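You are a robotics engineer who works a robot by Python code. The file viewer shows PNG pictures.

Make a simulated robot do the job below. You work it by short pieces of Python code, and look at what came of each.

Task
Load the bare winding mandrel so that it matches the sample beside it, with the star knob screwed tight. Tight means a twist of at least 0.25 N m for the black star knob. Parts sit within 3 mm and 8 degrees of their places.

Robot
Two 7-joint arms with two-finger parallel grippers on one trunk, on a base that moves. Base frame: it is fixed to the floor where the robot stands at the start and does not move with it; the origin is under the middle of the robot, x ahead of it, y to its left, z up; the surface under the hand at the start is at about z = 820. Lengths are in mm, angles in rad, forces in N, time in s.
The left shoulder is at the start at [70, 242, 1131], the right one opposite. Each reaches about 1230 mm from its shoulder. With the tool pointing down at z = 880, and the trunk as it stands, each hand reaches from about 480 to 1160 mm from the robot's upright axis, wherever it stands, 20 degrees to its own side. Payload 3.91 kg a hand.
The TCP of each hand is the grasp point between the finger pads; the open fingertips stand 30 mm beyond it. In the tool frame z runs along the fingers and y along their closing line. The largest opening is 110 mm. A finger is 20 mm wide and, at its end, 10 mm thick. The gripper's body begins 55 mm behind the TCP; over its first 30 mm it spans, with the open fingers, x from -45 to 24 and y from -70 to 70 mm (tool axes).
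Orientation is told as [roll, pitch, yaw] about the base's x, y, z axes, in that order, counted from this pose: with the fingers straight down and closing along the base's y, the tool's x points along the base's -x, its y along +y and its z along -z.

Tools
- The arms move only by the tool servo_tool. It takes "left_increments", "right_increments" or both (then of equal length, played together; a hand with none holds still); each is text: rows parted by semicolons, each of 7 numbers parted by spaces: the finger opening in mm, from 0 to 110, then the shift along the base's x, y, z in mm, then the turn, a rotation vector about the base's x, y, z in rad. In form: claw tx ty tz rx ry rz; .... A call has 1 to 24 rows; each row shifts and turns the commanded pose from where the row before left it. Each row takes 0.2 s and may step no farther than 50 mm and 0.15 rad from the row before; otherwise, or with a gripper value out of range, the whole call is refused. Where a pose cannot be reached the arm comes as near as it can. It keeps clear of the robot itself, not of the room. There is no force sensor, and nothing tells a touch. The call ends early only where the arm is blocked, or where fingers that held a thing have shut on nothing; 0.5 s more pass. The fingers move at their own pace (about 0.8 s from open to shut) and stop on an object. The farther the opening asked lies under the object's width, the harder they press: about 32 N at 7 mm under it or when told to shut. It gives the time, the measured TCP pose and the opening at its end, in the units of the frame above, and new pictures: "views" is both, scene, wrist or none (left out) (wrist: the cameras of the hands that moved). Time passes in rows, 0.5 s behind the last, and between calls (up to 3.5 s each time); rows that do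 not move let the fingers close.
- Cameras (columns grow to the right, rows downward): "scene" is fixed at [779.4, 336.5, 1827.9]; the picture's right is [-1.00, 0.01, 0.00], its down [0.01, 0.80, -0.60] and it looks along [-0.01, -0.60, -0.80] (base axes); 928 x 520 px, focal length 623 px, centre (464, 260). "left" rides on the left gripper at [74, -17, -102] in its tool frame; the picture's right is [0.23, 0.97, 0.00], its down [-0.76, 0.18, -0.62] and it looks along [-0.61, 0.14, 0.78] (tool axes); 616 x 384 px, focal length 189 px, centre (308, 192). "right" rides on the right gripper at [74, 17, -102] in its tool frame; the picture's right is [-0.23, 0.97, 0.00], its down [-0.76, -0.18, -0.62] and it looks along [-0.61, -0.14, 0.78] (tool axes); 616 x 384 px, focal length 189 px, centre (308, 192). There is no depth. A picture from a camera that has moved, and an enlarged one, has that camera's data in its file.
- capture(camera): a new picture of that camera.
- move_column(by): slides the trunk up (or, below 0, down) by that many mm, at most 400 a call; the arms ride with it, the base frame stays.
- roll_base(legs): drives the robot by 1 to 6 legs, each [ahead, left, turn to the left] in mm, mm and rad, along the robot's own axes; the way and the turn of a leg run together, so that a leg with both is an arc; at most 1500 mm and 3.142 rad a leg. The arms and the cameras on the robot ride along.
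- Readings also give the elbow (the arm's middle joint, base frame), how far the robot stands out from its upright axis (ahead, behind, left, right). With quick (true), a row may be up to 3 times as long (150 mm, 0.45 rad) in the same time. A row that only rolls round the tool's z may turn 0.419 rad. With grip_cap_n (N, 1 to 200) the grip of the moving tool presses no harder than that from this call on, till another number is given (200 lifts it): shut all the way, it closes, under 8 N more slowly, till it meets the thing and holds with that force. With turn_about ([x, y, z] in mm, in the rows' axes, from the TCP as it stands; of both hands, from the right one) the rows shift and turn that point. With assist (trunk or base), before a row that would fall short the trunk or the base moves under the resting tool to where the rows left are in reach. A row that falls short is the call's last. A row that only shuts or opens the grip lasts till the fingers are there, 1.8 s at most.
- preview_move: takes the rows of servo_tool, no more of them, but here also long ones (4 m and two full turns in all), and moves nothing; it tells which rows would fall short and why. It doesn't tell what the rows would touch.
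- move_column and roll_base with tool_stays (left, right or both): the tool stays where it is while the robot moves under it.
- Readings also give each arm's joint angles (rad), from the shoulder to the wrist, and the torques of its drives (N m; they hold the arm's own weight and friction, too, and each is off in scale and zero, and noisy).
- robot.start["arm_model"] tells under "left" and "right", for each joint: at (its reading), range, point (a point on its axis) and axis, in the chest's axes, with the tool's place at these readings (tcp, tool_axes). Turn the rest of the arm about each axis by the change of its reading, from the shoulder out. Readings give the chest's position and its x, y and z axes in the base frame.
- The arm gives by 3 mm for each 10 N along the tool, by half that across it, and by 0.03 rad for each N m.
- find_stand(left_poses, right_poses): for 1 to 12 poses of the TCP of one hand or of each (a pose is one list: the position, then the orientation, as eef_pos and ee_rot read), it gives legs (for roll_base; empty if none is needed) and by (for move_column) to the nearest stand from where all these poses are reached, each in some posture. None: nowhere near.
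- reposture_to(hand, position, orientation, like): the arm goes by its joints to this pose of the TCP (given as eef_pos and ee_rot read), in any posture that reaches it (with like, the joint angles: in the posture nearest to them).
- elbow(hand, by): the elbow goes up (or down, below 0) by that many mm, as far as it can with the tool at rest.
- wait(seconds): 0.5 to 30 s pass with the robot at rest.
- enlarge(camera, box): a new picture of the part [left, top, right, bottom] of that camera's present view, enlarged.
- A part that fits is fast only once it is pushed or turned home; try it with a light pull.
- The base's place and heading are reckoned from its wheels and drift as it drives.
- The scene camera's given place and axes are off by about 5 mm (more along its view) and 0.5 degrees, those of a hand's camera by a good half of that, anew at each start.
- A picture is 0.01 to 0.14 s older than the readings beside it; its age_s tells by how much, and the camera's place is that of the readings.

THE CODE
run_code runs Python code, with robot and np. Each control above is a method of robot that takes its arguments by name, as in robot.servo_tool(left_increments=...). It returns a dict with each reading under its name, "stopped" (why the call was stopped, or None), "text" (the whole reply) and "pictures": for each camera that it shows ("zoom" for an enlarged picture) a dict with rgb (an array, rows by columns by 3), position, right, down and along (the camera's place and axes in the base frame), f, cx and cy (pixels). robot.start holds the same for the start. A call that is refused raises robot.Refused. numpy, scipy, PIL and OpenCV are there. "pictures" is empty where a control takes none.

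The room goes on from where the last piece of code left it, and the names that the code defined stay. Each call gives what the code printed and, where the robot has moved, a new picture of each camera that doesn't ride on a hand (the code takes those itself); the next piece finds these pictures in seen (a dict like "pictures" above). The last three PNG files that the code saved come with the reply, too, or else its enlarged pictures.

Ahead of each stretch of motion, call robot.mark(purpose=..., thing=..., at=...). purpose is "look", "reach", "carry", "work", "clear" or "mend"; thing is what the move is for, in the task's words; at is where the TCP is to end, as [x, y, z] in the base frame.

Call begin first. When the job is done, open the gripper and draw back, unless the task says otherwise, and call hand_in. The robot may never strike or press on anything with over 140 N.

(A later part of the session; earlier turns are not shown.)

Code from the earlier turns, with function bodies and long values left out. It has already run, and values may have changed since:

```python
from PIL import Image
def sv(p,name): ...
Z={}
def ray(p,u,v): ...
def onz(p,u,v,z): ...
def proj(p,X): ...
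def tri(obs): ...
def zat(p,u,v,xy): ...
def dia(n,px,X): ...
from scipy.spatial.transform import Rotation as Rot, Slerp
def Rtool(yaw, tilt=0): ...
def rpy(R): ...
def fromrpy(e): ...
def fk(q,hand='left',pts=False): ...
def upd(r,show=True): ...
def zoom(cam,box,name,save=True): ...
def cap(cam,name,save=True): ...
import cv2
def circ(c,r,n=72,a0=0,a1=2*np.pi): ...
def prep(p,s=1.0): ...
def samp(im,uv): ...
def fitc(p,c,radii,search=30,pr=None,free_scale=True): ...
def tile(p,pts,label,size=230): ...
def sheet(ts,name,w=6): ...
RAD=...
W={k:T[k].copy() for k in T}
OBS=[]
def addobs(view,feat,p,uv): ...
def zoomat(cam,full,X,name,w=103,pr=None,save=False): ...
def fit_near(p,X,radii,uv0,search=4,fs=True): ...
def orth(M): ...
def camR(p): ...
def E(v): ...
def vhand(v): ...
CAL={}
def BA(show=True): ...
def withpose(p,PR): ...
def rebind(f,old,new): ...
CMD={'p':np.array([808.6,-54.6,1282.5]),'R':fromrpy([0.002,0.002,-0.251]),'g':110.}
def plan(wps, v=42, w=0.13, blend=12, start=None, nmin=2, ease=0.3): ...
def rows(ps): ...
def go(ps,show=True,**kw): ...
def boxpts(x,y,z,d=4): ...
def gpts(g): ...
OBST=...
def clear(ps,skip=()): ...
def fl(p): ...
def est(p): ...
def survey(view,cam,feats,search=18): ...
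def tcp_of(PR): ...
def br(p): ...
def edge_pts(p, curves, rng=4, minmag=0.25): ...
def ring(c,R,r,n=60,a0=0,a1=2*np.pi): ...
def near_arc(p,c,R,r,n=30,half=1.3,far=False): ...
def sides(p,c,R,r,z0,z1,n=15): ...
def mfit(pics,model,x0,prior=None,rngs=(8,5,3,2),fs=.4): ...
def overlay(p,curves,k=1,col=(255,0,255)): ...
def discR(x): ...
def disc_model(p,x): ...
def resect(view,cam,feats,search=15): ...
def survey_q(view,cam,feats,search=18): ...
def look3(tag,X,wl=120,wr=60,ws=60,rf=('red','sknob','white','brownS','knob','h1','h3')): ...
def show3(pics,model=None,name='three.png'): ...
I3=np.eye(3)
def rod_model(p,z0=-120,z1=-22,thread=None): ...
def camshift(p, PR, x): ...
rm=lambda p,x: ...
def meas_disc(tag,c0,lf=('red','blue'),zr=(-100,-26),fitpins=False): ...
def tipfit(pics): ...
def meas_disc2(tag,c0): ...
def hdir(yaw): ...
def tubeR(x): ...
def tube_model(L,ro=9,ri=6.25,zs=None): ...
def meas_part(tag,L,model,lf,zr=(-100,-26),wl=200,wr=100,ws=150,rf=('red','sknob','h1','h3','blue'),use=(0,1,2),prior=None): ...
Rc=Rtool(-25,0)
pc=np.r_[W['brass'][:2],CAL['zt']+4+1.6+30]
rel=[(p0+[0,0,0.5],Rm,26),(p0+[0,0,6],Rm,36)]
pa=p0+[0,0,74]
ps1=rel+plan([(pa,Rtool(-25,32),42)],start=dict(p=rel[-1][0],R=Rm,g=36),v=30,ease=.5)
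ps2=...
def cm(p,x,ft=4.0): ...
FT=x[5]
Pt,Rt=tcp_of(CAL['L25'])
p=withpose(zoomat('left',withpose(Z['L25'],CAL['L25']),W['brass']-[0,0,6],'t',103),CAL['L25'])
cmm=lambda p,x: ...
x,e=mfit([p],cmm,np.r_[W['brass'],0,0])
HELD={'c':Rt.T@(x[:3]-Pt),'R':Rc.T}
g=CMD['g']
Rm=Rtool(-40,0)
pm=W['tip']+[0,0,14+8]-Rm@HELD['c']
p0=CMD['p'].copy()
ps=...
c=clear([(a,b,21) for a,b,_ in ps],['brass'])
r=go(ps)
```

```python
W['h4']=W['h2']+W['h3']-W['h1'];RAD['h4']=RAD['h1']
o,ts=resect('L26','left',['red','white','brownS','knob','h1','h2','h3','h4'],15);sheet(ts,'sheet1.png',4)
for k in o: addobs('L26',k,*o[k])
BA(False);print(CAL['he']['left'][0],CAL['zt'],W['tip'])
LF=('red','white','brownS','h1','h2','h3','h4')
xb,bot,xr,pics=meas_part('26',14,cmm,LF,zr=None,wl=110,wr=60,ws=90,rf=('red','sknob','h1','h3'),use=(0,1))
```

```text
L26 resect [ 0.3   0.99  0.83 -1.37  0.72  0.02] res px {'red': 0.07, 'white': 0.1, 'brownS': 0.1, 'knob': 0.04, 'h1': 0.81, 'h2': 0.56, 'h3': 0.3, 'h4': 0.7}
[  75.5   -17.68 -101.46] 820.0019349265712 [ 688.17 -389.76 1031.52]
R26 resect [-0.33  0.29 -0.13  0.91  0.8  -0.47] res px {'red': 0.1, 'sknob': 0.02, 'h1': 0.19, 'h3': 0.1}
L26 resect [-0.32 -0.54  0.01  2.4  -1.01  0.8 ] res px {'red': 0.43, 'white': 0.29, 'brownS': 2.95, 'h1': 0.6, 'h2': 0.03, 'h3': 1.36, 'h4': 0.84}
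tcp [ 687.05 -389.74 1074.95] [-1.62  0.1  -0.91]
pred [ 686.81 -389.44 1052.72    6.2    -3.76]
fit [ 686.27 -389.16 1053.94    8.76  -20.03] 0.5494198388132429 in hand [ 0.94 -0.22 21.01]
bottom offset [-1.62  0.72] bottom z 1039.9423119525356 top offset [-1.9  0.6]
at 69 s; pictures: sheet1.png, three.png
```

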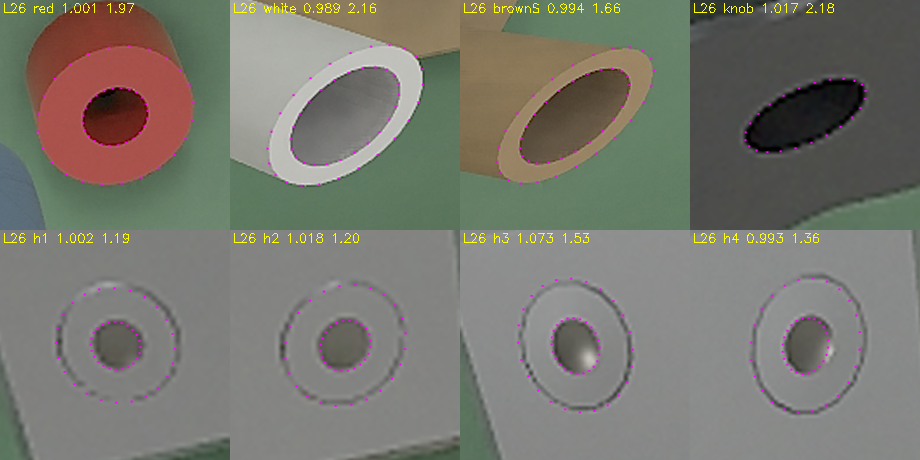

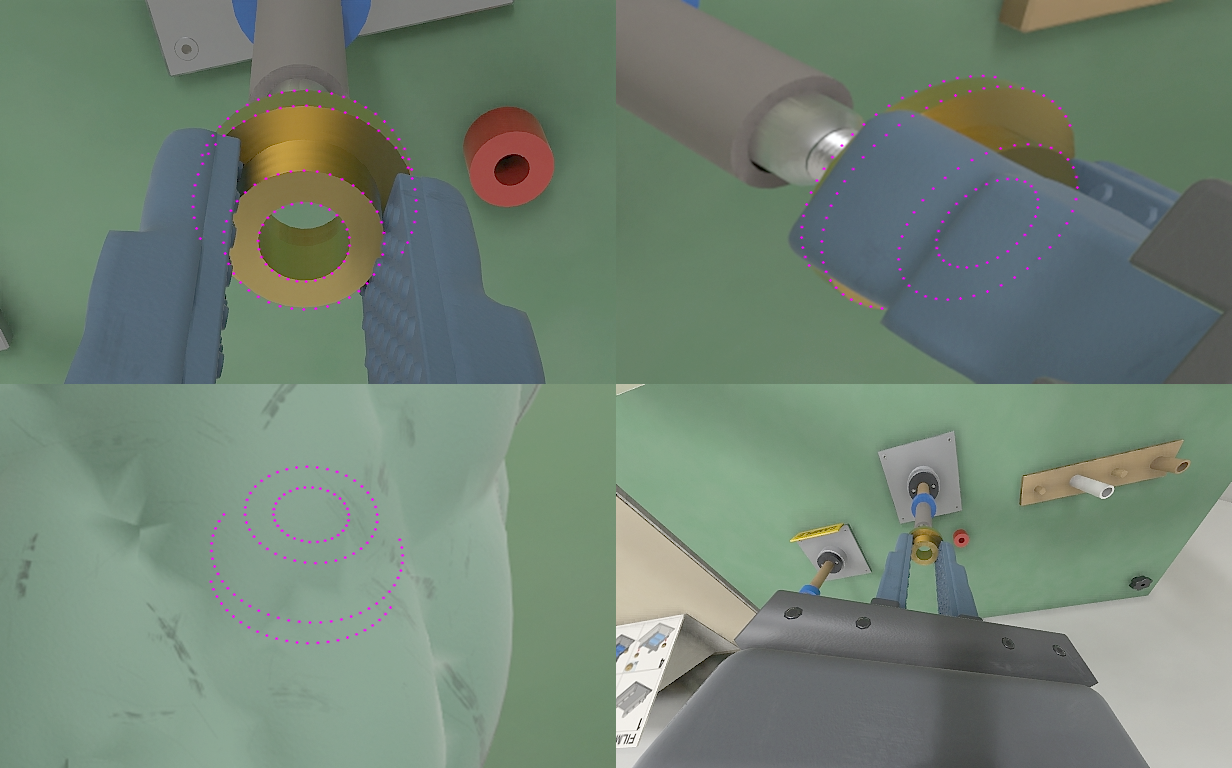

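```python
BA(True)
o,ts=resect('L26','left',LF+('knob',),15);sheet(ts,'sheet1.png',4)
for k,(p,uv) in o.items():
    ob=[q for q in OBS if q[:2]==('L26',k)][0];print(k,p['f'],p['cx'],p['cy'],uv,((uv[0]-p['cx'])/p['f']-ob[2])*p['f'],((uv[1]-p['cy'])/p['f']-ob[3])*p['f'])
```

```text
code11:41: RuntimeWarning: invalid value encountered in sqrt
  P,R,X,he,e=un(o.x);r,dv=res(o.x,True);sd=np.sqrt(np.diag(np.linalg.inv(o.jac.T@o.jac)))
rms mm 0.0686984385738595 e [ 1.5  -0.68  0.54  2.06 -3.02  1.88 -2.17  0.07  2.29  2.31 -0.61  4.04  1.29 -0.3   2.43  0.  ] sd [0.31 0.29 0.44 0.85 0.88 1.26 0.95 0.9  0.82 1.09 1.2  1.57 0.82 1.11 1.19 0.52]
big [(('R0', 'h1'), [-0.28, -0.3])]
L0 [-0.04 -0.46  0.64] [-0.5  -0.77 -0.25] [-0.04  0.53 -1.21] [-0.5  -0.77 -0.25]
L1 [-0.76 -0.96  0.92] [ 1.03  0.91 -2.6 ] [-0.99  0.66 -0.55] [0.2  0.43 1.24]
L11 [ 0.02 -0.14  0.12] [ 0.49 -0.01  0.37] [1.57 0.91 0.12] [-2.2  -0.16  1.62]
L2 [ 0.02 -0.79  0.38] [-0.63 -0.14 -0.37] [ 1.47  0.89 -0.15] [ 0.44 -0.53  2.56]
L26 [ 0.26 -0.08  1.13] [-0.14  1.78 -0.72] [-0.1   1.66 -0.26] [-1.7  -1.33  1.53]
L3 [-0.25  0.14 -0.53] [ 0.48 -0.41 -0.09] [ 0.78 -0.03 -1.54] [-1.01 -0.5   0.93]
L4 [-0.62  0.12 -0.41] [ 0.34  0.19 -0.54] [-0.29  0.36  0.07] [-0.82 -0.15  0.62]
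R0 [ 0.56  0.35 -1.32] [-1.7  -2.37  0.2 ] [-1.12 -0.28  0.54] [-1.7  -2.37  0.2 ]
R1 [ 1.39 -0.86  1.33] [-0.01  1.67 -1.21] [-1.05  0.58 -0.42] [ 1.77 -1.18  0.62]
R2 [-0.03 -0.04 -0.48] [ 1.12  2.82 -1.13] [-0.76  0.65 -0.21] [ 1.25 -2.2   1.77]
S [-1.42  0.3  -1.31] [ 3.92 -2.12 -3.04]
blue [ 901.47 -294.41  832.01] [0.51 0.48 0.52]
brass [1008.29 -165.41  834.02] [0.54 0.49 0.51]
brownL [ 784.3  -218.27  910.02] [0.47 0.44 0.48]
brownS [829.51 -43.93 867.99] [0.51 0.45 0.5 ]
disc [925.5  -43.67 829.95] [0.54 0.47 0.52]
disc2 [955.05 -96.51 829.99] [0.53 0.47 0.52]
grey [ 814.45 -102.06  887.  ] [0.49 0.44 0.49]
h1 [ 724.9  -451.96  830.22] [0.59 0.6  0.53]
h2 [ 750.57 -353.14  830.18] [0.52 0.52 0.53]
h3 [ 626.02 -426.27  830.22] [0.61 0.61 0.54]
h4 [  1761.85    540.17 -10635.43] [nan nan nan]
hub [ 688.18 -389.71  849.1 ] [0.56 0.56 0.52]
knob [1121.    -23.65  841.08] [0.67 0.59 0.53]
red [ 813.15 -368.42  839.96] [0.53 0.52 0.51]
sh4 [ 693.25 -565.66  830.2 ] [0.7  0.72 0.54]
sknob [ 729.77 -627.86 1044.5 ] [0.76 0.76 0.54]
tip [ 688.17 -389.76 1031.52] [0.55 0.55 0.47]
white [ 799.38 -160.18  899.98] [0.48 0.43 0.48]
L26 resect [ 0.06  0.79  0.68 -1.04  0.47 -0.01] res px {'red': 0.13, 'white': 0.15, 'brownS': 0.09, 'h1': 0.82, 'h2': 0.16, 'h3': 0.62, 'knob': 0.14}
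red 1114.5 86.5 401.7 [308.83 192.4 ] -0.030017763898300395 -0.07877857409561245
white 1128.3 -789.4 694.4 [304.11 193.85] 0.016878730949139775 -0.0043445715762223
brownS 1128.3 -1226.0 843.9 [319.05 191.93] -0.00827388716444768 -0.004634380786290948
h1 1128.3 430.6 532.9 [305.28 191.42] -0.05398122889300878 -0.04886293923151166
h2 1128.3 107.7 604.7 [305.21 193.31] -0.1354529805456521 0.14397677837908882
h3 1128.3 544.2 903.7 [309.43 193.73] 0.24765611831285927 0.9335701902301733
knob 1128.3 -1004.7 138.2 [305.2  191.94] -0.013290613079030743 0.011519992942451339
at 69 s; pictures: sheet1.png
```

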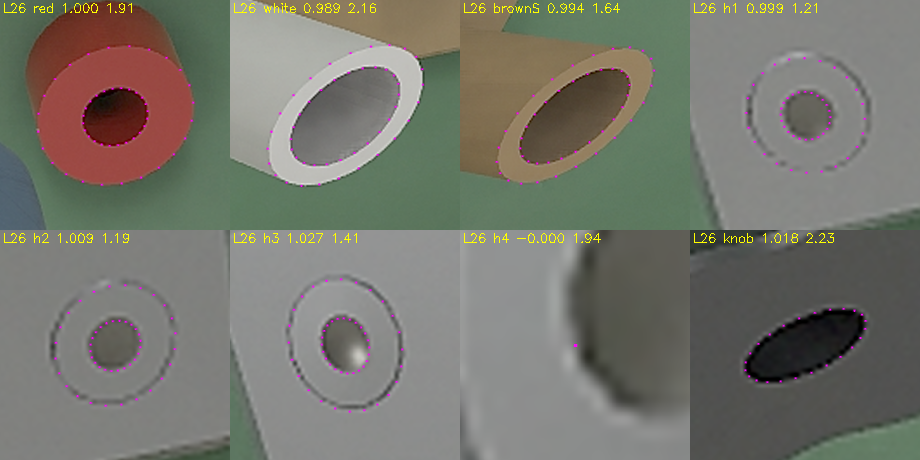

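```python
OBS[:]=[q for q in OBS if q[1]!='h4'];BA(False);W['h4']=W['h2']+W['h3']-W['h1']
o,ts=resect('L26','left',LF+('knob',),15);Pt,Rt=tcp_of(CAL['L26'])
p=withpose(Z['L2626z'],CAL['L26']);x,e=mfit([p],cmm,np.r_[Pt+Rt@HELD['c'],0,0]);HELD['c']=Rt.T@(x[:3]-Pt);print(x,e,HELD['c'],x[:2]-W['tip'][:2])
d=(x[:2]-W['tip'][:2])*.6+np.array([-1.6,1.0])*.4
p0=CMD['p']-np.r_[d,0]
r=go([(p0+[0,0,-d],Rm,g) for d in[2,8,15,20,22]])
xb,bot,xr,pics=meas_part('27',14,cmm,LF+('knob',),zr=None,wl=103,wr=60,ws=90,rf=('red','sknob','h1','h3'),use=(0,))
uv=fitc(pics[0],W['tip'],[2.98],9);print(uv[:3],onz(pics[0],*uv[0],W['tip'][2])-W['tip'])
```

```text
L26 resect [ 0.09  0.84  0.66 -1.09  0.46  0.  ] res px {'red': 0.08, 'white': 0.13, 'brownS': 0.08, 'h1': 0.81, 'h2': 0.33, 'h3': 0.76, 'h4': 1.33, 'knob': 0.11}
[ 687.   -388.5  1053.48    5.43   -5.39] 0.28099397615141436 [ 0.4  -0.07 22.15] [-1.18  1.26]
t 70.6 stop None L [690.5, -390.4, 1054.1] [0.005, 0.001, -0.7] gap 20.6 
 q [1.721, 0.119, -1.513, 1.642, 1.716, -1.635, 1.082] 
 tau [52.48, 0.28, 20.75, -3.52, 0.0, 0.06, -0.18] 
 R [555.5, -581.8, 1220.8] [0.002, 0.0, -0.25] chest [105.8, -7.7, 1130.7] elbow [750.1, 109.2, 1213.8]
 cmd [ 690.02 -390.99 1053.87] read-cmd [0.48 0.59 0.23] [ 4.47 -2.45 -1.87] rows 5
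R27 resect [-1.06  0.59 -0.12 -0.11 -0.43  0.2 ] res px {'red': 0.06, 'sknob': 0.07, 'h1': 0.29, 'h3': 0.25}
L27 resect [-0.98  0.04 -0.39 -0.76 -0.94 -0.21] res px {'red': 0.43, 'white': 0.23, 'brownS': 0.24, 'h1': 0.67, 'h2': 1.1, 'h3': 0.25, 'h4': 0.74, 'knob': 0.07}
tcp [ 689.51 -390.9  1054.2 ] [-0.52  0.09  0.33]
pred [ 689.19 -390.61 1032.05    3.76   -1.46]
fit [ 689.16 -390.6  1032.14    9.51   -3.88] 0.3106230670676442 in hand [ 0.43 -0.08 22.06]
bottom offset [ 1.04 -0.71] bottom z 1018.1360084120779 top offset [ 0.98 -0.84]
(array([310.56, 231.64]), np.float64(1.0035645392652608), np.float64(2.2843830585479736)) [-0.01  0.21  0.  ]
at 71 s; pictures: scene, three.png
```

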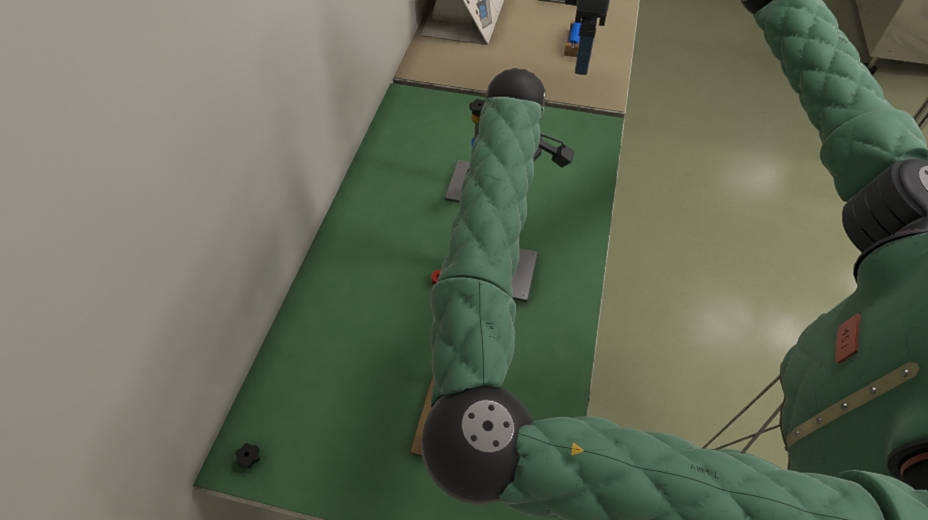

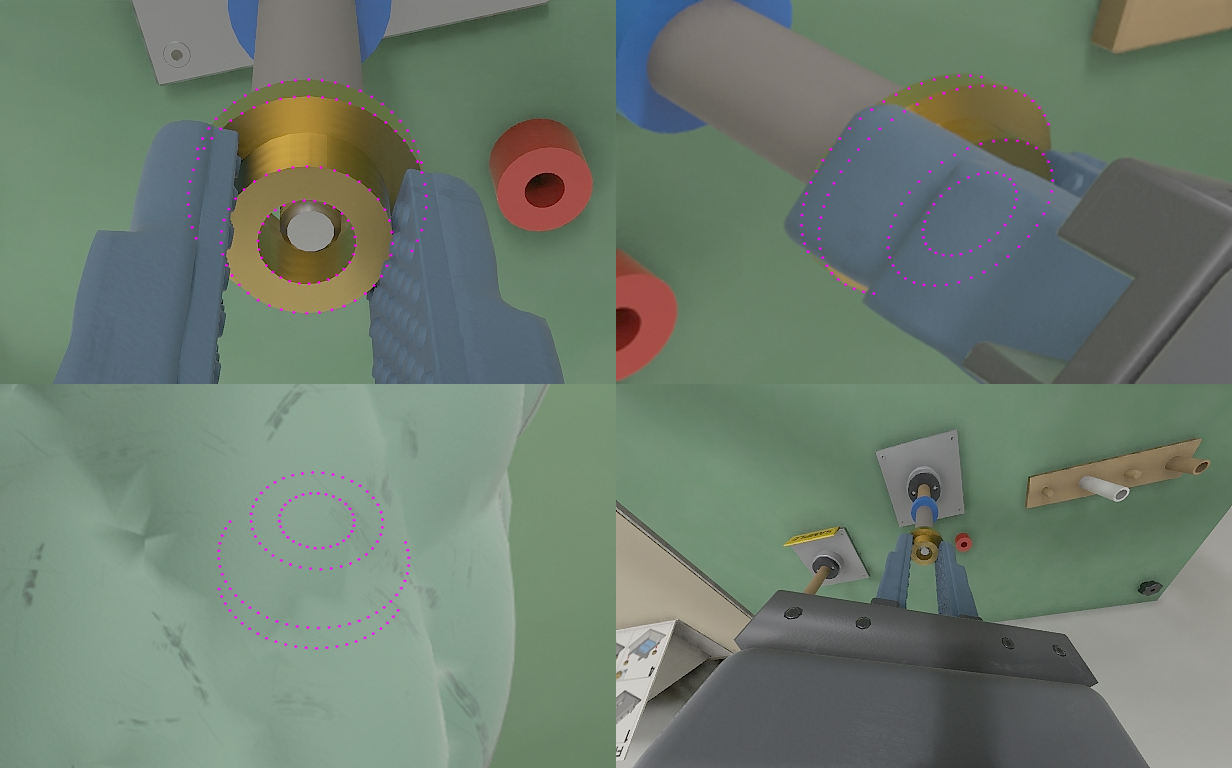

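```python
p0=CMD['p']+[-0.55,0.5,0]
r=go([(p0+[0,0,-d],Rm,g) for d in[1.5,4.5,7.5,10]])
xb,bot,xr,pics=meas_part('28',14,cmm,LF+('knob','tip'),zr=None,wl=103,wr=60,ws=90,rf=('red','sknob','h1','h3'),use=(0,))
# knob outline from the scene picture
p=withpose(zoomat('scene',withpose(Z['S0'],CAL['S']),W['knob'],'kn',100),CAL['S'])
uv=fitc(p,W['knob'],[4.2],6)[0];print('knob shift',onz(p,*uv,W['knob'][2])-W['knob'])
def topview(p,c,half=26,k=8):
    a=np.arange(-half*k,half*k)/k;X,Y=np.meshgrid(a,-a);P=np.stack([X+c[0],Y+c[1],0*X+c[2]],-1)
    uv=(proj(p,P)-.5).astype(np.float32);return cv2.remap((255*np.clip(p['rgb']/110.,0,1)**.7).astype(np.uint8),uv[...,0],uv[...,1],cv2.INTER_CUBIC)
q=withpose(Z['L1knob'],CAL['L1']);q2=withpose(Z['L24knob'],CAL['L24'])
Image.fromarray(np.hstack([topview(x,W['knob']) for x in(p,q,q2)])).save('b.png')
```

```text
t 71.5 stop None L [688.4, -390.7, 1045.5] [0.007, -0.001, -0.7] gap 20.6 
 q [1.712, 0.119, -1.518, 1.649, 1.705, -1.628, 1.087] 
 tau [50.59, -0.27, 19.88, -2.63, 0.05, 0.4, -0.14] 
 R [555.5, -581.9, 1220.8] [0.002, 0.0, -0.25] chest [105.7, -7.6, 1130.8] elbow [752.4, 112.1, 1209.6]
 cmd [ 689.47 -390.49 1043.87] read-cmd [-1.07 -0.21  1.63] [ 4.71 -5.27 -1.86] rows 4
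R28 resect [-0.74  0.31 -0.29  0.28 -0.08  0.73] res px {'red': 0.26, 'sknob': 0.05, 'h1': 0.29, 'h3': 0.09}
L28 resect [-0.21  0.41  0.06  0.95  1.57  0.32] res px {'red': 0.32, 'white': 0.3, 'brownS': 0.38, 'h1': 0.19, 'h2': 0.51, 'h3': 0.7, 'h4': 0.61, 'knob': 0.1, 'tip': 0.22}
tcp [ 688.42 -390.58 1045.27] [-1.06 -0.09  1.4 ]
pred [ 688.12 -390.27 1023.12    4.66   -2.28]
fit [ 688.12 -390.3  1023.1    12.42   -6.31] 0.3165943956156333 in hand [ 0.38 -0.09 22.17]
bottom offset [ 0.03 -0.36] bottom z 1009.1049051104723 top offset [-0.06 -0.53]
knob shift [-0.02  0.01  0.  ]
at 72 s; pictures: scene, three.png, b.png
```

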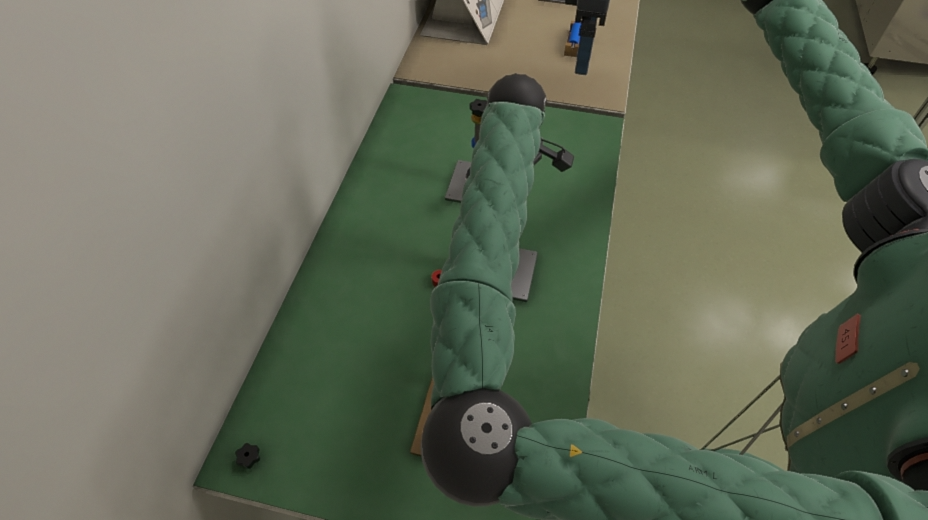

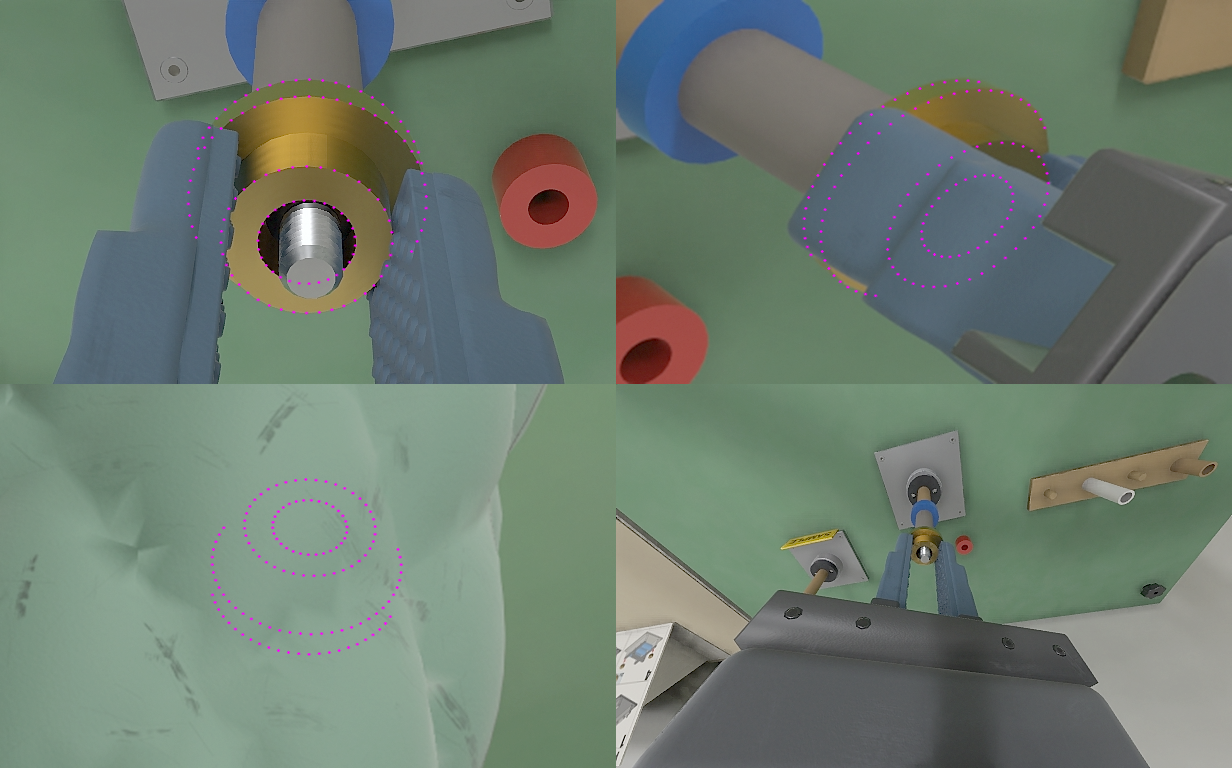

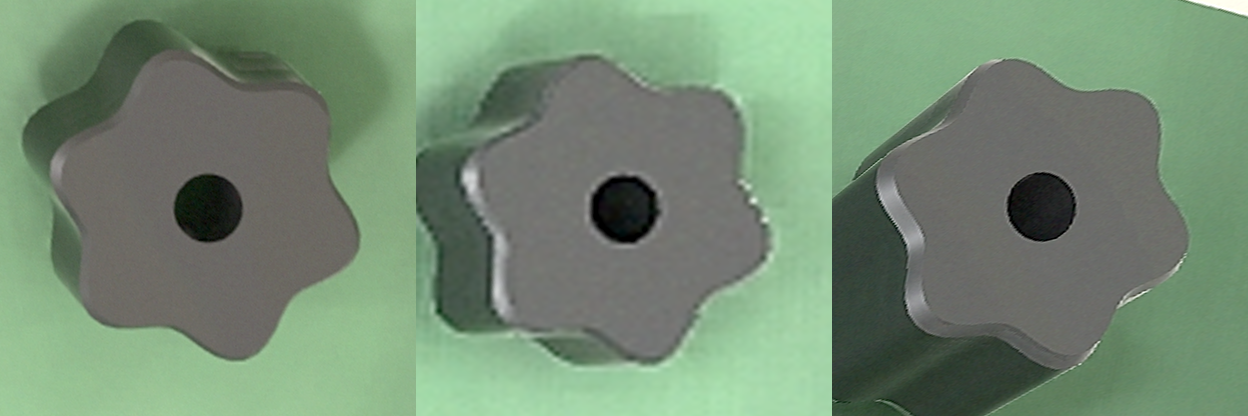

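```python
def star(c,R,r0,r1,a):
    r=r0+r1*np.cos(6*a);dr=-6*r1*np.sin(6*a)
    X=np.stack([r*np.cos(a),r*np.sin(a),0*a],1);Tn=np.stack([dr*np.cos(a)-r*np.sin(a),dr*np.sin(a)+r*np.cos(a),0*a],1)
    return c+X@R.T,Tn@R.T/20
def knob_far(p,x):
    c=W['knob'];R=E([0,0,np.radians(x[0])]);d=R.T@(p['position']-c);a=np.arctan2(d[1],d[0])+np.pi
    return [star(c,R,x[1],x[2],a+np.linspace(-1.3,1.3,80))]
for pp in(p,q,q2): print(mfit([pp],knob_far,[45,17.3,1.8]))
for v,pts in[('L1',[(360,141),(390,146)]),('L0',[(292,148),(343,168)])]:
    for uv in pts:
        for z in(0,100): X=onz(withpose(Z[v],CAL[v]),*uv,z);print(v,z,X,(X-W['knob'])@hdir(-14.45))
print([(onz(withpose(Z['S0'],CAL['S']),*uv,820)-W['knob'])@hdir(-14.45) for uv in[(195,485),(393,84)]])
```

```text
(array([43.05, 17.66,  1.84]), 0.26229436240754744)
(array([44.08, 17.22,  1.85]), 0.19057145528104208)
(array([44.55, 17.3 ,  1.84]), 0.19929218954937664)
L1 0 [1342.03  338.56    0.  ] 123.65117740240204
L1 100 [1297.88  310.2   100.  ] 87.97864906243858
L1 0 [1389.08  581.01    0.  ] 108.71329506391048
L1 100 [1341.53  535.13  100.  ] 74.11989883088236
L0 0 [1300.65  129.9     0.  ] 135.64668129669292
L0 100 [1251.84  128.12  100.  ] 88.82941675055002
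L0 0 [1384.3   585.92    0.  ] 102.86211646003244
L0 100 [1329.46  551.2   100.  ] 58.41280542493277
[np.float64(67.65193189057368), np.float64(61.685994998969974)]
at 72 s; pictures: none, as the robot has not moved
```

```python
OBST['brass']=(np.r_[W['tip'][:2],1023.1],11)
Rk=Rtool(-15.7,0);pk=np.r_[W['knob'][:2],CAL['zt']+4.5+30]
p0=CMD['p'].copy()
rel=[(p0+[0,0,1],Rm,30),(p0+[0,0,5],Rm,40)]
pa=p0+[0,0,36]
ps1=rel+plan([(pa,Rm,50)],start=dict(p=rel[-1][0],R=Rm,g=40),v=24,ease=.5)
ps2=plan([(pa+[40,42,18],None,56),(pk+[-70,-35,110],Rk,58),(pk+[-5,0,55],Rk,58),(pk+[0,0,28],Rk,58)],start=dict(p=pa,R=Rm,g=50),v=43,blend=14,ease=.25)
print(len(ps1),clear(ps1),len(ps2),clear(ps2),clear([(pk,Rk,58)]))
if min(clear(ps2).values())>10:
    robot.mark(purpose='clear',thing='brass collar',at=fl(pa));go(ps1,False)
    robot.mark(purpose='reach',thing='black star knob',at=fl(pk));r=go(ps2)
    o,ts=resect('L29','left',['knob'],24)
    Pt,Rt=tcp_of(CAL['L29']);print(Pt,Pt-CMD['p'],Rot.from_matrix(Rt@Rk.T).as_rotvec()*1000)
    p=withpose(Z['L29knob'],CAL['L29']);print(mfit([p],knob_far,[44.3,17.3,1.84]))
    Image.fromarray(np.hstack([br(Z['L29']),br(p)])).save('a.png');Image.fromarray(topview(p,W['knob'])).save('b.png')
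```

```text
4 {'brass': 3.7, 'grey': 8.2, 'tip': 8.4} 18 {'table': 32.5, 'brass': 30.2, 'grey': 44.3, 'knob': 14.4, 'tip': 24.1} {'table': 4.5, 'knob': 7.7}
 cmd [ 689.47 -390.49 1079.87] read-cmd [-0.07  0.29 -2.07] [-0.12  1.41 -1.87] rows 4
t 77.2 stop None L [1120.3, -21.8, 881.9] [0.001, 0.0, -0.273] gap 58.7 
 q [1.527, 0.531, -1.597, 1.127, 1.553, -1.503, 0.574] 
 tau [61.0, -0.75, 18.29, -0.44, 0.13, 0.03, -0.14] 
 R [555.5, -582.0, 1220.6] [0.002, 0.0, -0.25] chest [106.2, -5.8, 1133.4] elbow [752.8, 330.5, 1112.2]
 cmd [1121.    -23.65  882.5 ] read-cmd [-0.7   1.85 -0.6 ] [ 0.96 -0.27  1.02] rows 18
L29 resect [-0.01 -0.24 -0.   -0.13  0.01 -0.07] res px {'knob': 0.0}
[1120.88  -23.18  882.11] [-0.12  0.47 -0.39] [-0.24  0.77 -0.37]
(array([44.25, 17.11,  1.88]), 0.1665646527159363)
at 77 s; pictures: scene, a.png, b.png
```

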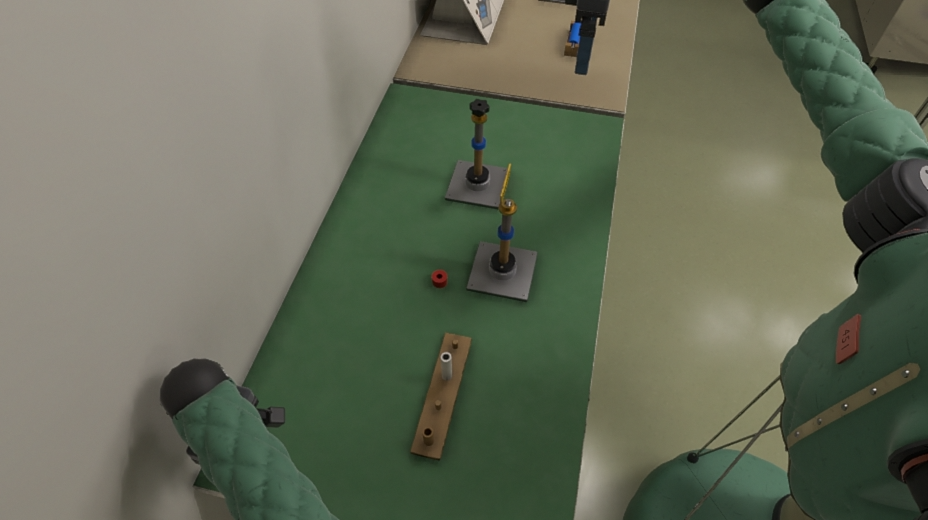

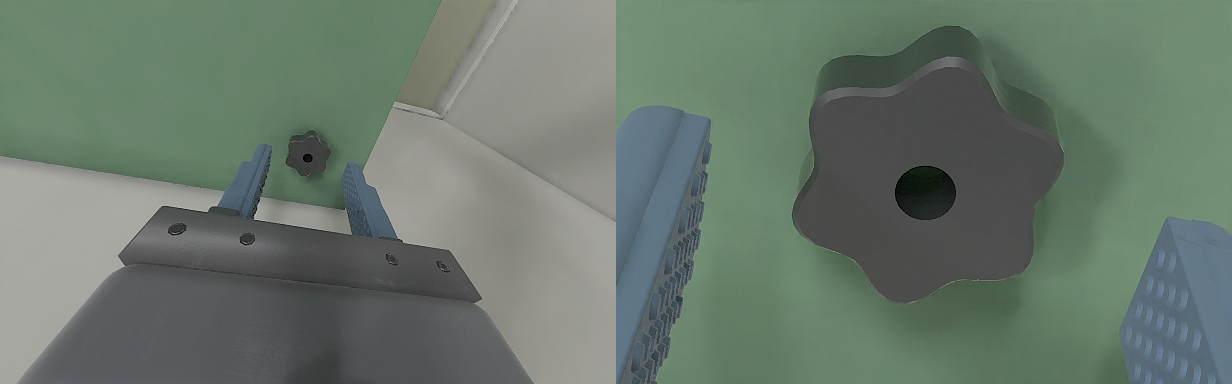

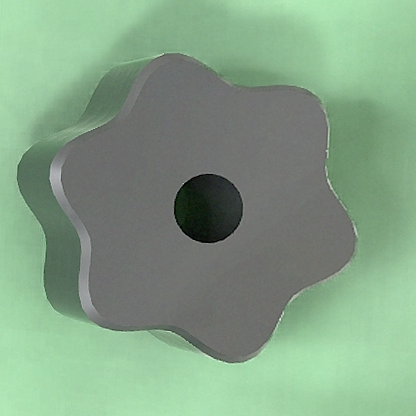

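```python
S=withpose(Z['S0'],CAL['S'])
for nm,xy in[('work',W['tip'][:2]),('sample',W['sknob'][:2])]:
    p=withpose(zoomat('scene',S,np.r_[xy,1020],'t',100),CAL['S']);x,e=mfit([p],lambda p,x:cmm(p,x)[2:],np.r_[xy,1023.1,0,0],prior=[.05,.005,3,.1,.1],rngs=(5,3,2));print(nm,x,e)
CMD['p']=CMD['p']+(Pt-CMD['p'])*.6
r=go(plan([(pk,Rk,52)],v=14,ease=.4))
def knob_model(p,x):
    c=x[:3];R=discR(x);d=R.T@(p['position']-c);a=np.arctan2(d[1],d[0])+np.pi
    return [star(c,R,17.12,1.88,a+np.linspace(-1.25,1.25,70)),ring(c,R,4.25,40)]
def knob_in_hand(tag,z):
    cap('left','L'+tag,False);PR=est(Z['L'+tag]);Pt,Rt=tcp_of(PR)
    p=withpose(zoom('left',[255,140,358,204],'k'+tag,False),PR);c=np.r_[Pt[:2],z]
    c=onz(p,*fitc(p,c,[4.25],27)[0],z);yaw=np.degrees(rpy(Rt)[2])
    x,e=mfit([p],knob_model,np.r_[c,0,0,yaw],prior=[5,5,5,1,1,10])
    print('knob',x,e,'in hand',Rt.T@(x[:3]-Pt),'turn',x[5]-yaw,'| at given z',Rt.T@(c-Pt),'tcp',Pt)
    return p,x,Pt,Rt
p,x,Pt,Rt=knob_in_hand('30',W['knob'][2]);Image.fromarray(overlay(p,knob_model(p,x))).save('a.png')
```

```text
work [ 688.3  -389.76 1023.07    0.     -0.  ] 0.11119470533784748
sample [ 729.82 -627.86 1023.38    0.     -0.  ] 0.11349013930607693
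t 78.3 stop None L [1121.5, -23.6, 855.9] [0.002, 0.002, -0.273] gap 51.7 
 q [1.515, 0.522, -1.623, 1.112, 1.559, -1.471, 0.569] 
 tau [60.13, -0.78, 18.42, -0.68, 0.13, 0.0, -0.18] 
 R [555.3, -581.7, 1220.9] [0.002, 0.0, -0.25] chest [105.8, -3.8, 1131.1] elbow [756.0, 328.3, 1104.7]
 cmd [1121.    -23.65  854.5 ] read-cmd [0.5  0.05 1.4 ] [2.47 1.39 1.01] rows 3
knob [1118.63  -23.94  844.58   21.66   37.66  -15.51] 0.3495895201266282 in hand [ 3.2  -0.77 11.39] turn 0.25865200512829745 | at given z [ 0.92 -0.26 14.89] tcp [1121.93  -24.09  855.96]
at 78 s; pictures: scene, a.png
```

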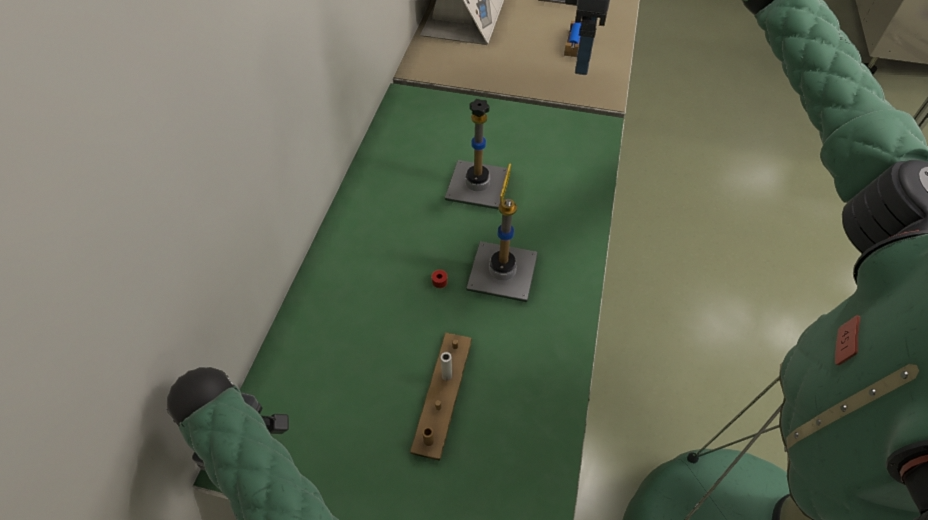

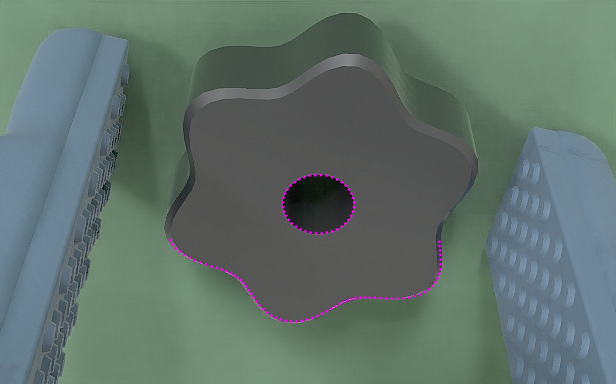

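```python
def kshape(p,c,R,s,far=True,boss=False):
    r0,r1,rh,ch,th,r0b,r1b=s[:7];z=R[:,2]
    d=R.T@(p['position']-c);a=np.arctan2(d[1],d[0])
    an=np.round(a/.04)*.04+np.arange(-25,26)*.04
    out=[ring(c,R,rh,40),star(c,R,r0,r1,an),star(c-ch*z,R,r0b,r1b,an),star(c-th*z,R,r0b,r1b,an)]
    if far: out.append(star(c,R,r0,r1,an+np.pi))
    if boss: out.append(near_arc(p,c-s[8]*z,R,s[7],20))
    return out
def frozen(p,c0): # keeps the sampled arcs fixed during a fit
    return p
Rkn=E([0,0,np.radians(44.3)]);s0=[17.1,1.9,4.25,1,11,18.1,1.9]
for n,v in[('L24knob','L24'),('L25knob','L25'),('knobside','L3'),('L29knob','L29')]:
    pp=withpose(Z[n],CAL[v]);print(n,mfit([pp],lambda p,s:kshape(p,W['knob'],Rkn,s),s0,rngs=(4,3,2)))
pp=withpose(Z['knobside'],CAL['L3']);print(mfit([pp],lambda p,s:[sides(p,W['knob'],I3,s[0],-20.5,-16),near_arc(p,W['knob']-[0,0,s[1]],I3,s[0])],[9,21]))
for zz in[840.3,841.1,841.9]:
    c=onz(p,*fitc(p,x[:3],[4.25],6)[0],zz);print(zz,Rt.T@(c-Pt),mfit([p],lambda p,s:kshape(p,c,Rkn,s,False),s0,rngs=(4,3,2)))
```

```text
L24knob (array([17.12,  2.01,  4.32,  0.87, 11.93, 18.03,  1.98]), 0.4662828415389164)
L25knob (array([17.19,  1.78,  4.28,  1.01, 12.44, 17.73,  1.93]), 0.4743192837352401)
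knobside (array([17.14,  1.84,  4.33,  1.03, 11.18, 18.05,  1.95]), 0.1672296578855672)
L29knob (array([17.13,  1.87,  4.36,  1.08, 12.14, 18.04,  1.95]), 0.17656505685009793)
(array([ 9.04, 21.04]), 0.1812885720224507)
840.3 [ 0.42 -0.15 15.66] (array([17.29,  1.87,  4.38,  1.04, 10.7 , 18.21,  1.96]), 0.15437191892626856)
841.1 [ 0.93 -0.27 14.86] (array([17.17,  1.86,  4.35,  1.03, 12.09, 18.08,  1.96]), 0.10971473113532108)
841.9 [ 1.44 -0.39 14.07] (array([17.06,  1.85,  4.32,  1.03, 12.01, 17.96,  1.94]), 0.11313874220698546)
at 78 s; pictures: none, as the robot has not moved
```

```python
KS=[17.14,1.86,4.35,1.03,12.05,18.05,1.95]
p1=CMD['p']+Rk@np.array([0.75,-0.2,1.0])
r=go([(p1,Rk,44),(p1,Rk,24)])
def knob_model(p,x,far=True):
    return kshape(p,x[:3],E([0,0,np.radians(x[3])]),KS,far)
def knob_in_hand(tag,z,feats=None,yaw=None,far=False):
    if feats: resect('L'+tag,'left',feats,15)
    else: cap('left','L'+tag,False);CAL['L'+tag]=est(Z['L'+tag])
    PR=CAL['L'+tag];Pt,Rt=tcp_of(PR)
    p=withpose(zoom('left',[255,138,358,202],'k'+tag,False),PR);z=Pt[2]-13.7 if z is None else z;c=np.r_[Pt[:2],z]
    uv=fitc(p,c,[4.35],36)[0];c=onz(p,*uv,z);y=np.degrees(rpy(Rt)[2])
    x,e=mfit([p],lambda p,x:knob_model(p,x,far),np.r_[c,y if yaw is None else yaw],rngs=(6,4,3,2))
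    print('knob',x,round(e,2),'in hand',Rt.T@(x[:3]-Pt),'turn %.1f'%(x[3]-y),'| at given z',Rt.T@(c-Pt),'hole px',uv,'tcp',Pt,Pt-CMD['p'])
    return p,x,Pt,Rt
p,x,Pt,Rt=knob_in_hand('31',W['knob'][2]);Image.fromarray(overlay(p,knob_model(p,x),2)).save('a.png')
```

```text
t 78.9 stop None L [1120.3, -23.3, 854.7] [0.005, 0.003, -0.273] gap 36.1 
 q [1.513, 0.522, -1.623, 1.115, 1.557, -1.471, 0.571] 
 tau [59.2, -1.65, 17.63, -1.02, 0.21, -0.06, -0.17] 
 R [555.4, -581.9, 1220.8] [0.002, 0.0, -0.25] chest [105.8, -4.0, 1131.1] elbow [756.0, 328.3, 1104.7]
 cmd [1120.22  -23.64  853.5 ] read-cmd [0.08 0.34 1.2 ] [5.62 1.54 1.01] rows 2
knob [1120.09  -23.96  840.83  -15.68] 0.11 in hand [ 0.36  0.03 13.87] turn 0.1 | at given z [ 0.52  0.   13.62] hole px [319.58 225.86] tcp [1120.45  -24.15  854.7 ] [ 0.22 -0.5   1.2 ]
at 79 s; pictures: scene, a.png
```

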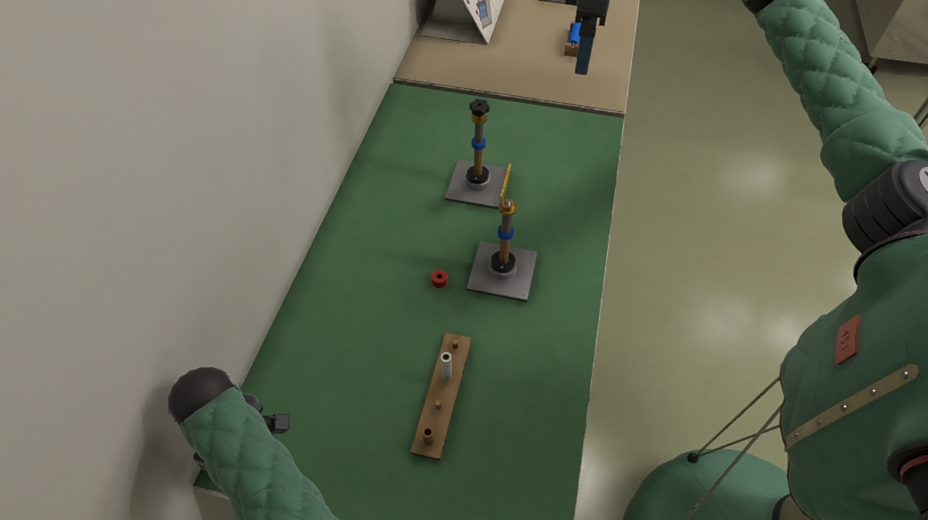

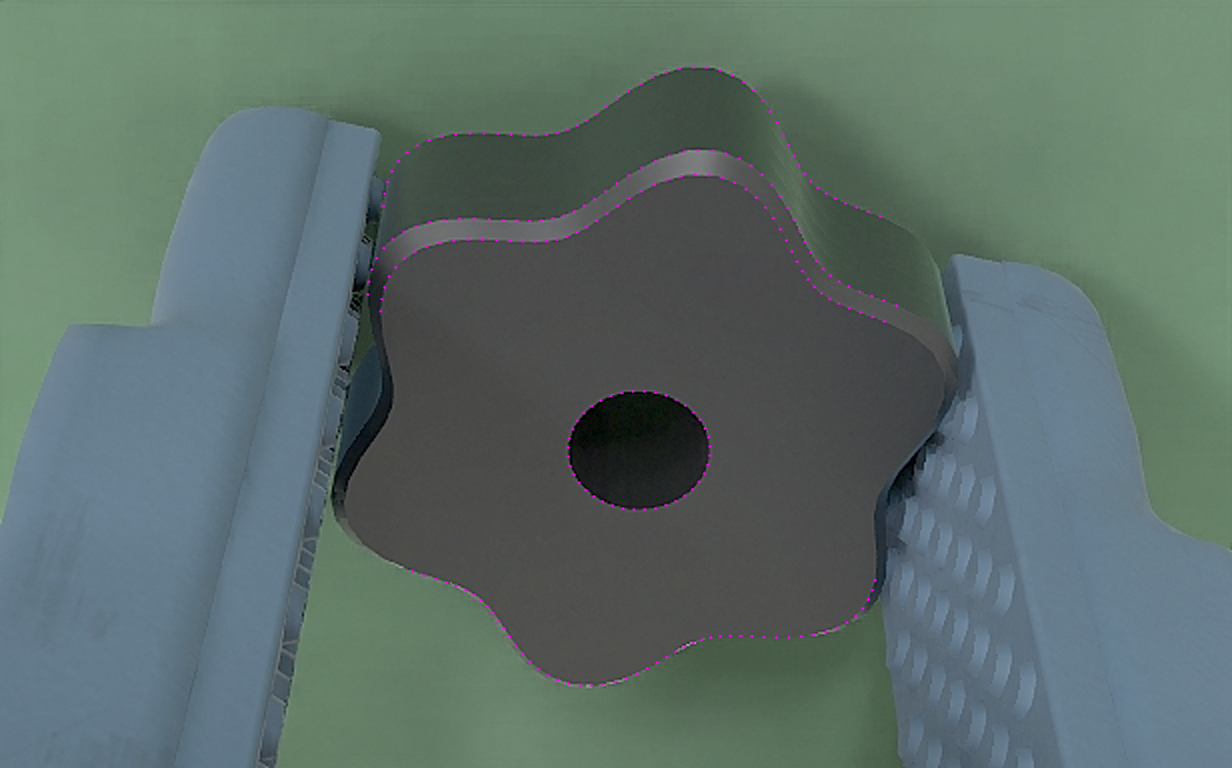

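```python
HELD={'c':np.array([0.4,0.02,13.8]),'R':Rk.T};g=CMD['g']
YAW0=52;Rm=Rtool(YAW0,0);pm=W['tip']+[0,0,21+6]-Rm@HELD['c'];p0=CMD['p'].copy()
ps=plan([(p0+[-4,0,40],None,None),(p0+[-55,-40,80],None,None),(pm+[75,62,24],Rm,None),(pm+[5,4,25],Rm,None),(pm+[0,0,9],Rm,None)],v=43,blend=13,ease=.25)+[(pm+[0,0,3.5],Rm,g),(pm,Rm,g)]
c=clear([(a,b,36) for a,b,_ in ps],['knob']);print(len(ps),c,[np.round(q+Q@HELD['c']-W['tip']-[0,0,21]).tolist() for q,Q,_ in ps[-8:]])
pv=robot.preview_move(left_increments=rows(ps))['text'];print(pv)
if 'every row' in pv:
    robot.mark(purpose='carry',thing='black star knob onto the mandrel',at=fl(pm-[0,0,7]))
    r=go(ps)
    LF=('red','white','brownS','h1','h2','h3','h4','sknob','sh4')
    p,x,Pt,Rt=knob_in_hand('32',None,LF);print('offset',x[:3]-W['tip']-[0,0,21])
    resect('R32','right',('red','sknob','h1','h3'))
    q=withpose(zoomat('right',withpose(Z['R32'],CAL['R32']),W['tip']+[0,0,8],'rk',60),CAL['R32'])
    Image.fromarray(np.vstack([np.hstack([overlay(p,knob_model(p,x)+cmm(p,np.r_[W['tip'][:2],1023.1,0,0])),overlay(q,knob_model(q,x)+cmm(q,np.r_[W['tip'][:2],1023.1,0,0]))]),np.hstack([br(Z['L32']),br(Z['R32'])])])).save('a.png')
    print([l for l in r['text'].split('\n') if 'allow' in l])
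```

```text
21 {'table': 13.7, 'brass': 20.5, 'grey': 34.3, 'tip': 16.1} [[100.0, 84.0, 17.0], [71.0, 58.0, 29.0], [39.0, 32.0, 31.0], [16.0, 13.0, 30.0], [4.0, 3.0, 22.0], [0.0, 0.0, 15.0], [0.0, 0.0, 10.0], [0.0, 0.0, 6.0]]
every row is in reach
t 83.5 stop None L [688.1, -390.2, 1072.4] [0.0, 0.0, 0.902] gap 36.1 
 q [1.777, 0.122, -1.541, 1.641, 1.77, -1.606, 2.677] 
 tau [51.9, 1.37, 20.89, -4.51, 0.24, 0.02, -0.21] 
 R [555.3, -582.1, 1220.7] [0.002, 0.0, -0.25] chest [105.2, -7.5, 1130.2] elbow [744.7, 112.9, 1241.5]
 cmd [ 688.44 -389.46 1072.32] read-cmd [-0.34 -0.74  0.08] [ 0.    0.   -5.57] rows 21
L32 resect [ 0.02  0.15  0.03  0.07 -0.03  0.83] res px {'red': 0.17, 'h1': 0.58, 'h2': 0.38, 'h3': 0.72, 'h4': 0.37}
knob [ 688.47 -390.25 1058.2    51.84] 0.11 in hand [ 0.38  0.03 13.84] turn 0.1 | at given z [ 0.46  0.01 13.7 ] hole px [319.56 225.91] tcp [ 688.73 -389.97 1072.04] [ 0.29 -0.51 -0.28]
offset [ 0.3  -0.49  5.68]
R32 resect [-1.    0.62 -0.08 -0.04 -0.39  0.04] res px {'red': 0.05, 'sknob': 0.07, 'h1': 0.3, 'h3': 0.23}
["left joints allow a turn about the tool's z of: [5.585, -0.349]"]
at 84 s; pictures: scene, a.png
```

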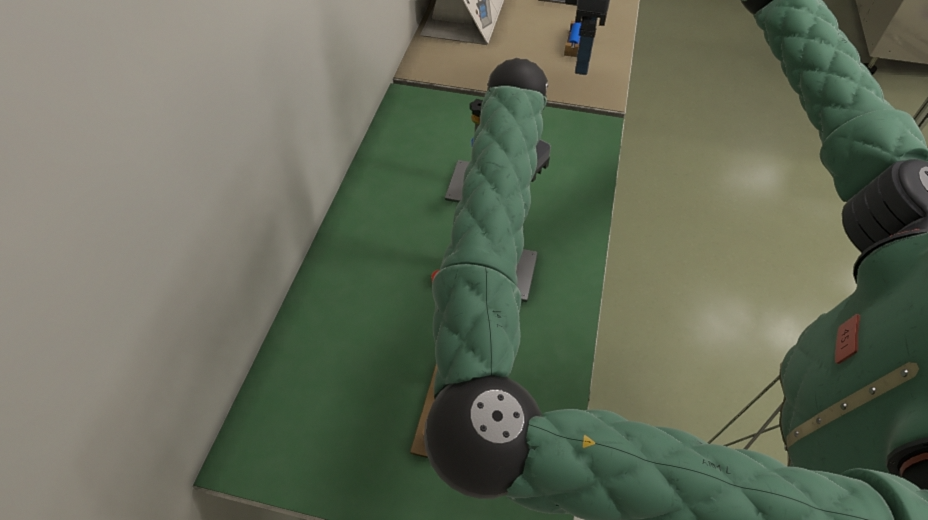

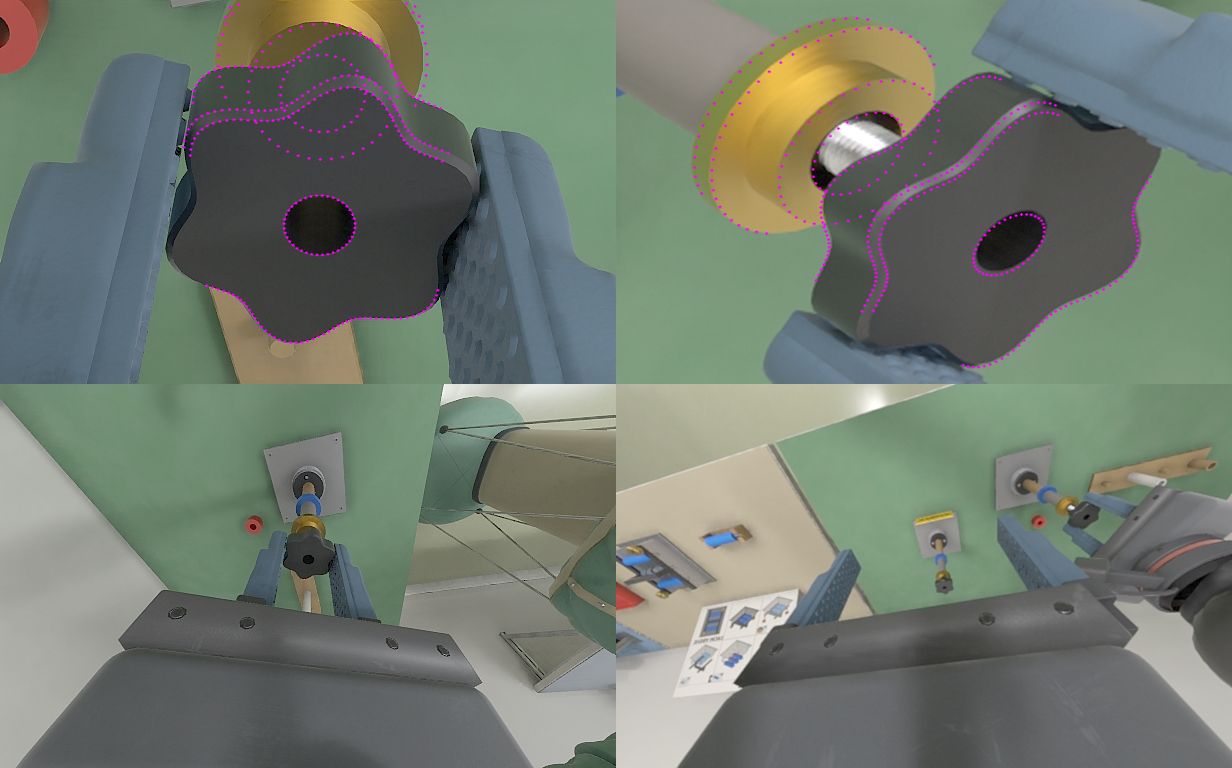

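```python
x2,e=mfit([q],lambda p,x:knob_model(p,x,False),x);print('right',x2,e)
x3,e=mfit([p,q],lambda p,x:knob_model(p,x,False),x);print('both',x3,e)
d=(x[:2]+x3[:2]+x2[:2])/3-W['tip'][:2];print(d)
p0=CMD['p']-np.r_[d*.6,0]
r=go([(p0+[0,0,-d],Rm,g) for d in[2.5,5,6.8,8.2]])
def kcheck(tag,z=None,yaw=None,save=True):
    p,x,Pt,Rt=knob_in_hand(tag,z,LF,yaw);print('knob offset',x[:2]-W['tip'][:2],'thread in by %.2f'%(W['tip'][2]+21-x[2]))
    resect('R'+tag,'right',('red','sknob','h1','h3'))
    q=withpose(zoomat('right',withpose(Z['R'+tag],CAL['R'+tag]),W['tip']+[0,0,8],'rk'+tag,60),CAL['R'+tag])
    x2,e=mfit([q],lambda p,x:knob_model(p,x,False),x);print('right',x2,round(e,2))
    if save: Image.fromarray(np.vstack([np.hstack([overlay(p,knob_model(p,x)),br(q)]),np.hstack([br(Z['L'+tag]),br(Z['R'+tag])])])).save('a.png')
    return p,q,x,Pt,Rt
p,q,x,Pt,Rt=kcheck('33')
```

```text
right [ 687.74 -390.07 1058.37   52.1 ] 0.22614967731684293
both [ 688.62 -389.84 1057.37   51.82] 0.4185735146782629
[ 0.1  -0.29]
t 84.6 stop None L [689.2, -389.0, 1065.8] [0.001, -0.001, 0.908] gap 36.1 
 q [1.77, 0.124, -1.546, 1.644, 1.765, -1.602, 2.684] 
 tau [51.73, 1.27, 20.73, -3.65, 0.18, -0.03, -0.15] 
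 R [555.5, -582.0, 1220.7] [0.002, 0.0, -0.25] chest [105.2, -7.6, 1130.2] elbow [747.0, 112.5, 1239.0]
 cmd [ 688.37 -389.29 1064.12] read-cmd [0.83 0.29 1.68] [1.4  0.17 0.43] rows 4
L33 resect [-0.03 -0.03 -0.87  0.78 -0.26  1.21] res px {'red': 0.18, 'h1': 0.39, 'h2': 0.33, 'h3': 0.61, 'h4': 0.49}
knob [ 688.37 -389.15 1051.45   52.11] 0.11 in hand [ 0.38  0.03 13.84] turn 0.1 | at given z [ 0.46  0.01 13.7 ] hole px [319.51 225.91] tcp [ 688.62 -388.9  1065.29] [0.24 0.39 1.17]
knob offset [0.19 0.61] thread in by 1.07
R33 resect [-0.91  0.48 -0.14  0.16 -0.24  0.17] res px {'red': 0.03, 'sknob': 0.05, 'h1': 0.25, 'h3': 0.18}
right [ 688.   -389.01 1051.71   52.25] 0.3
at 85 s; pictures: scene, a.png
```

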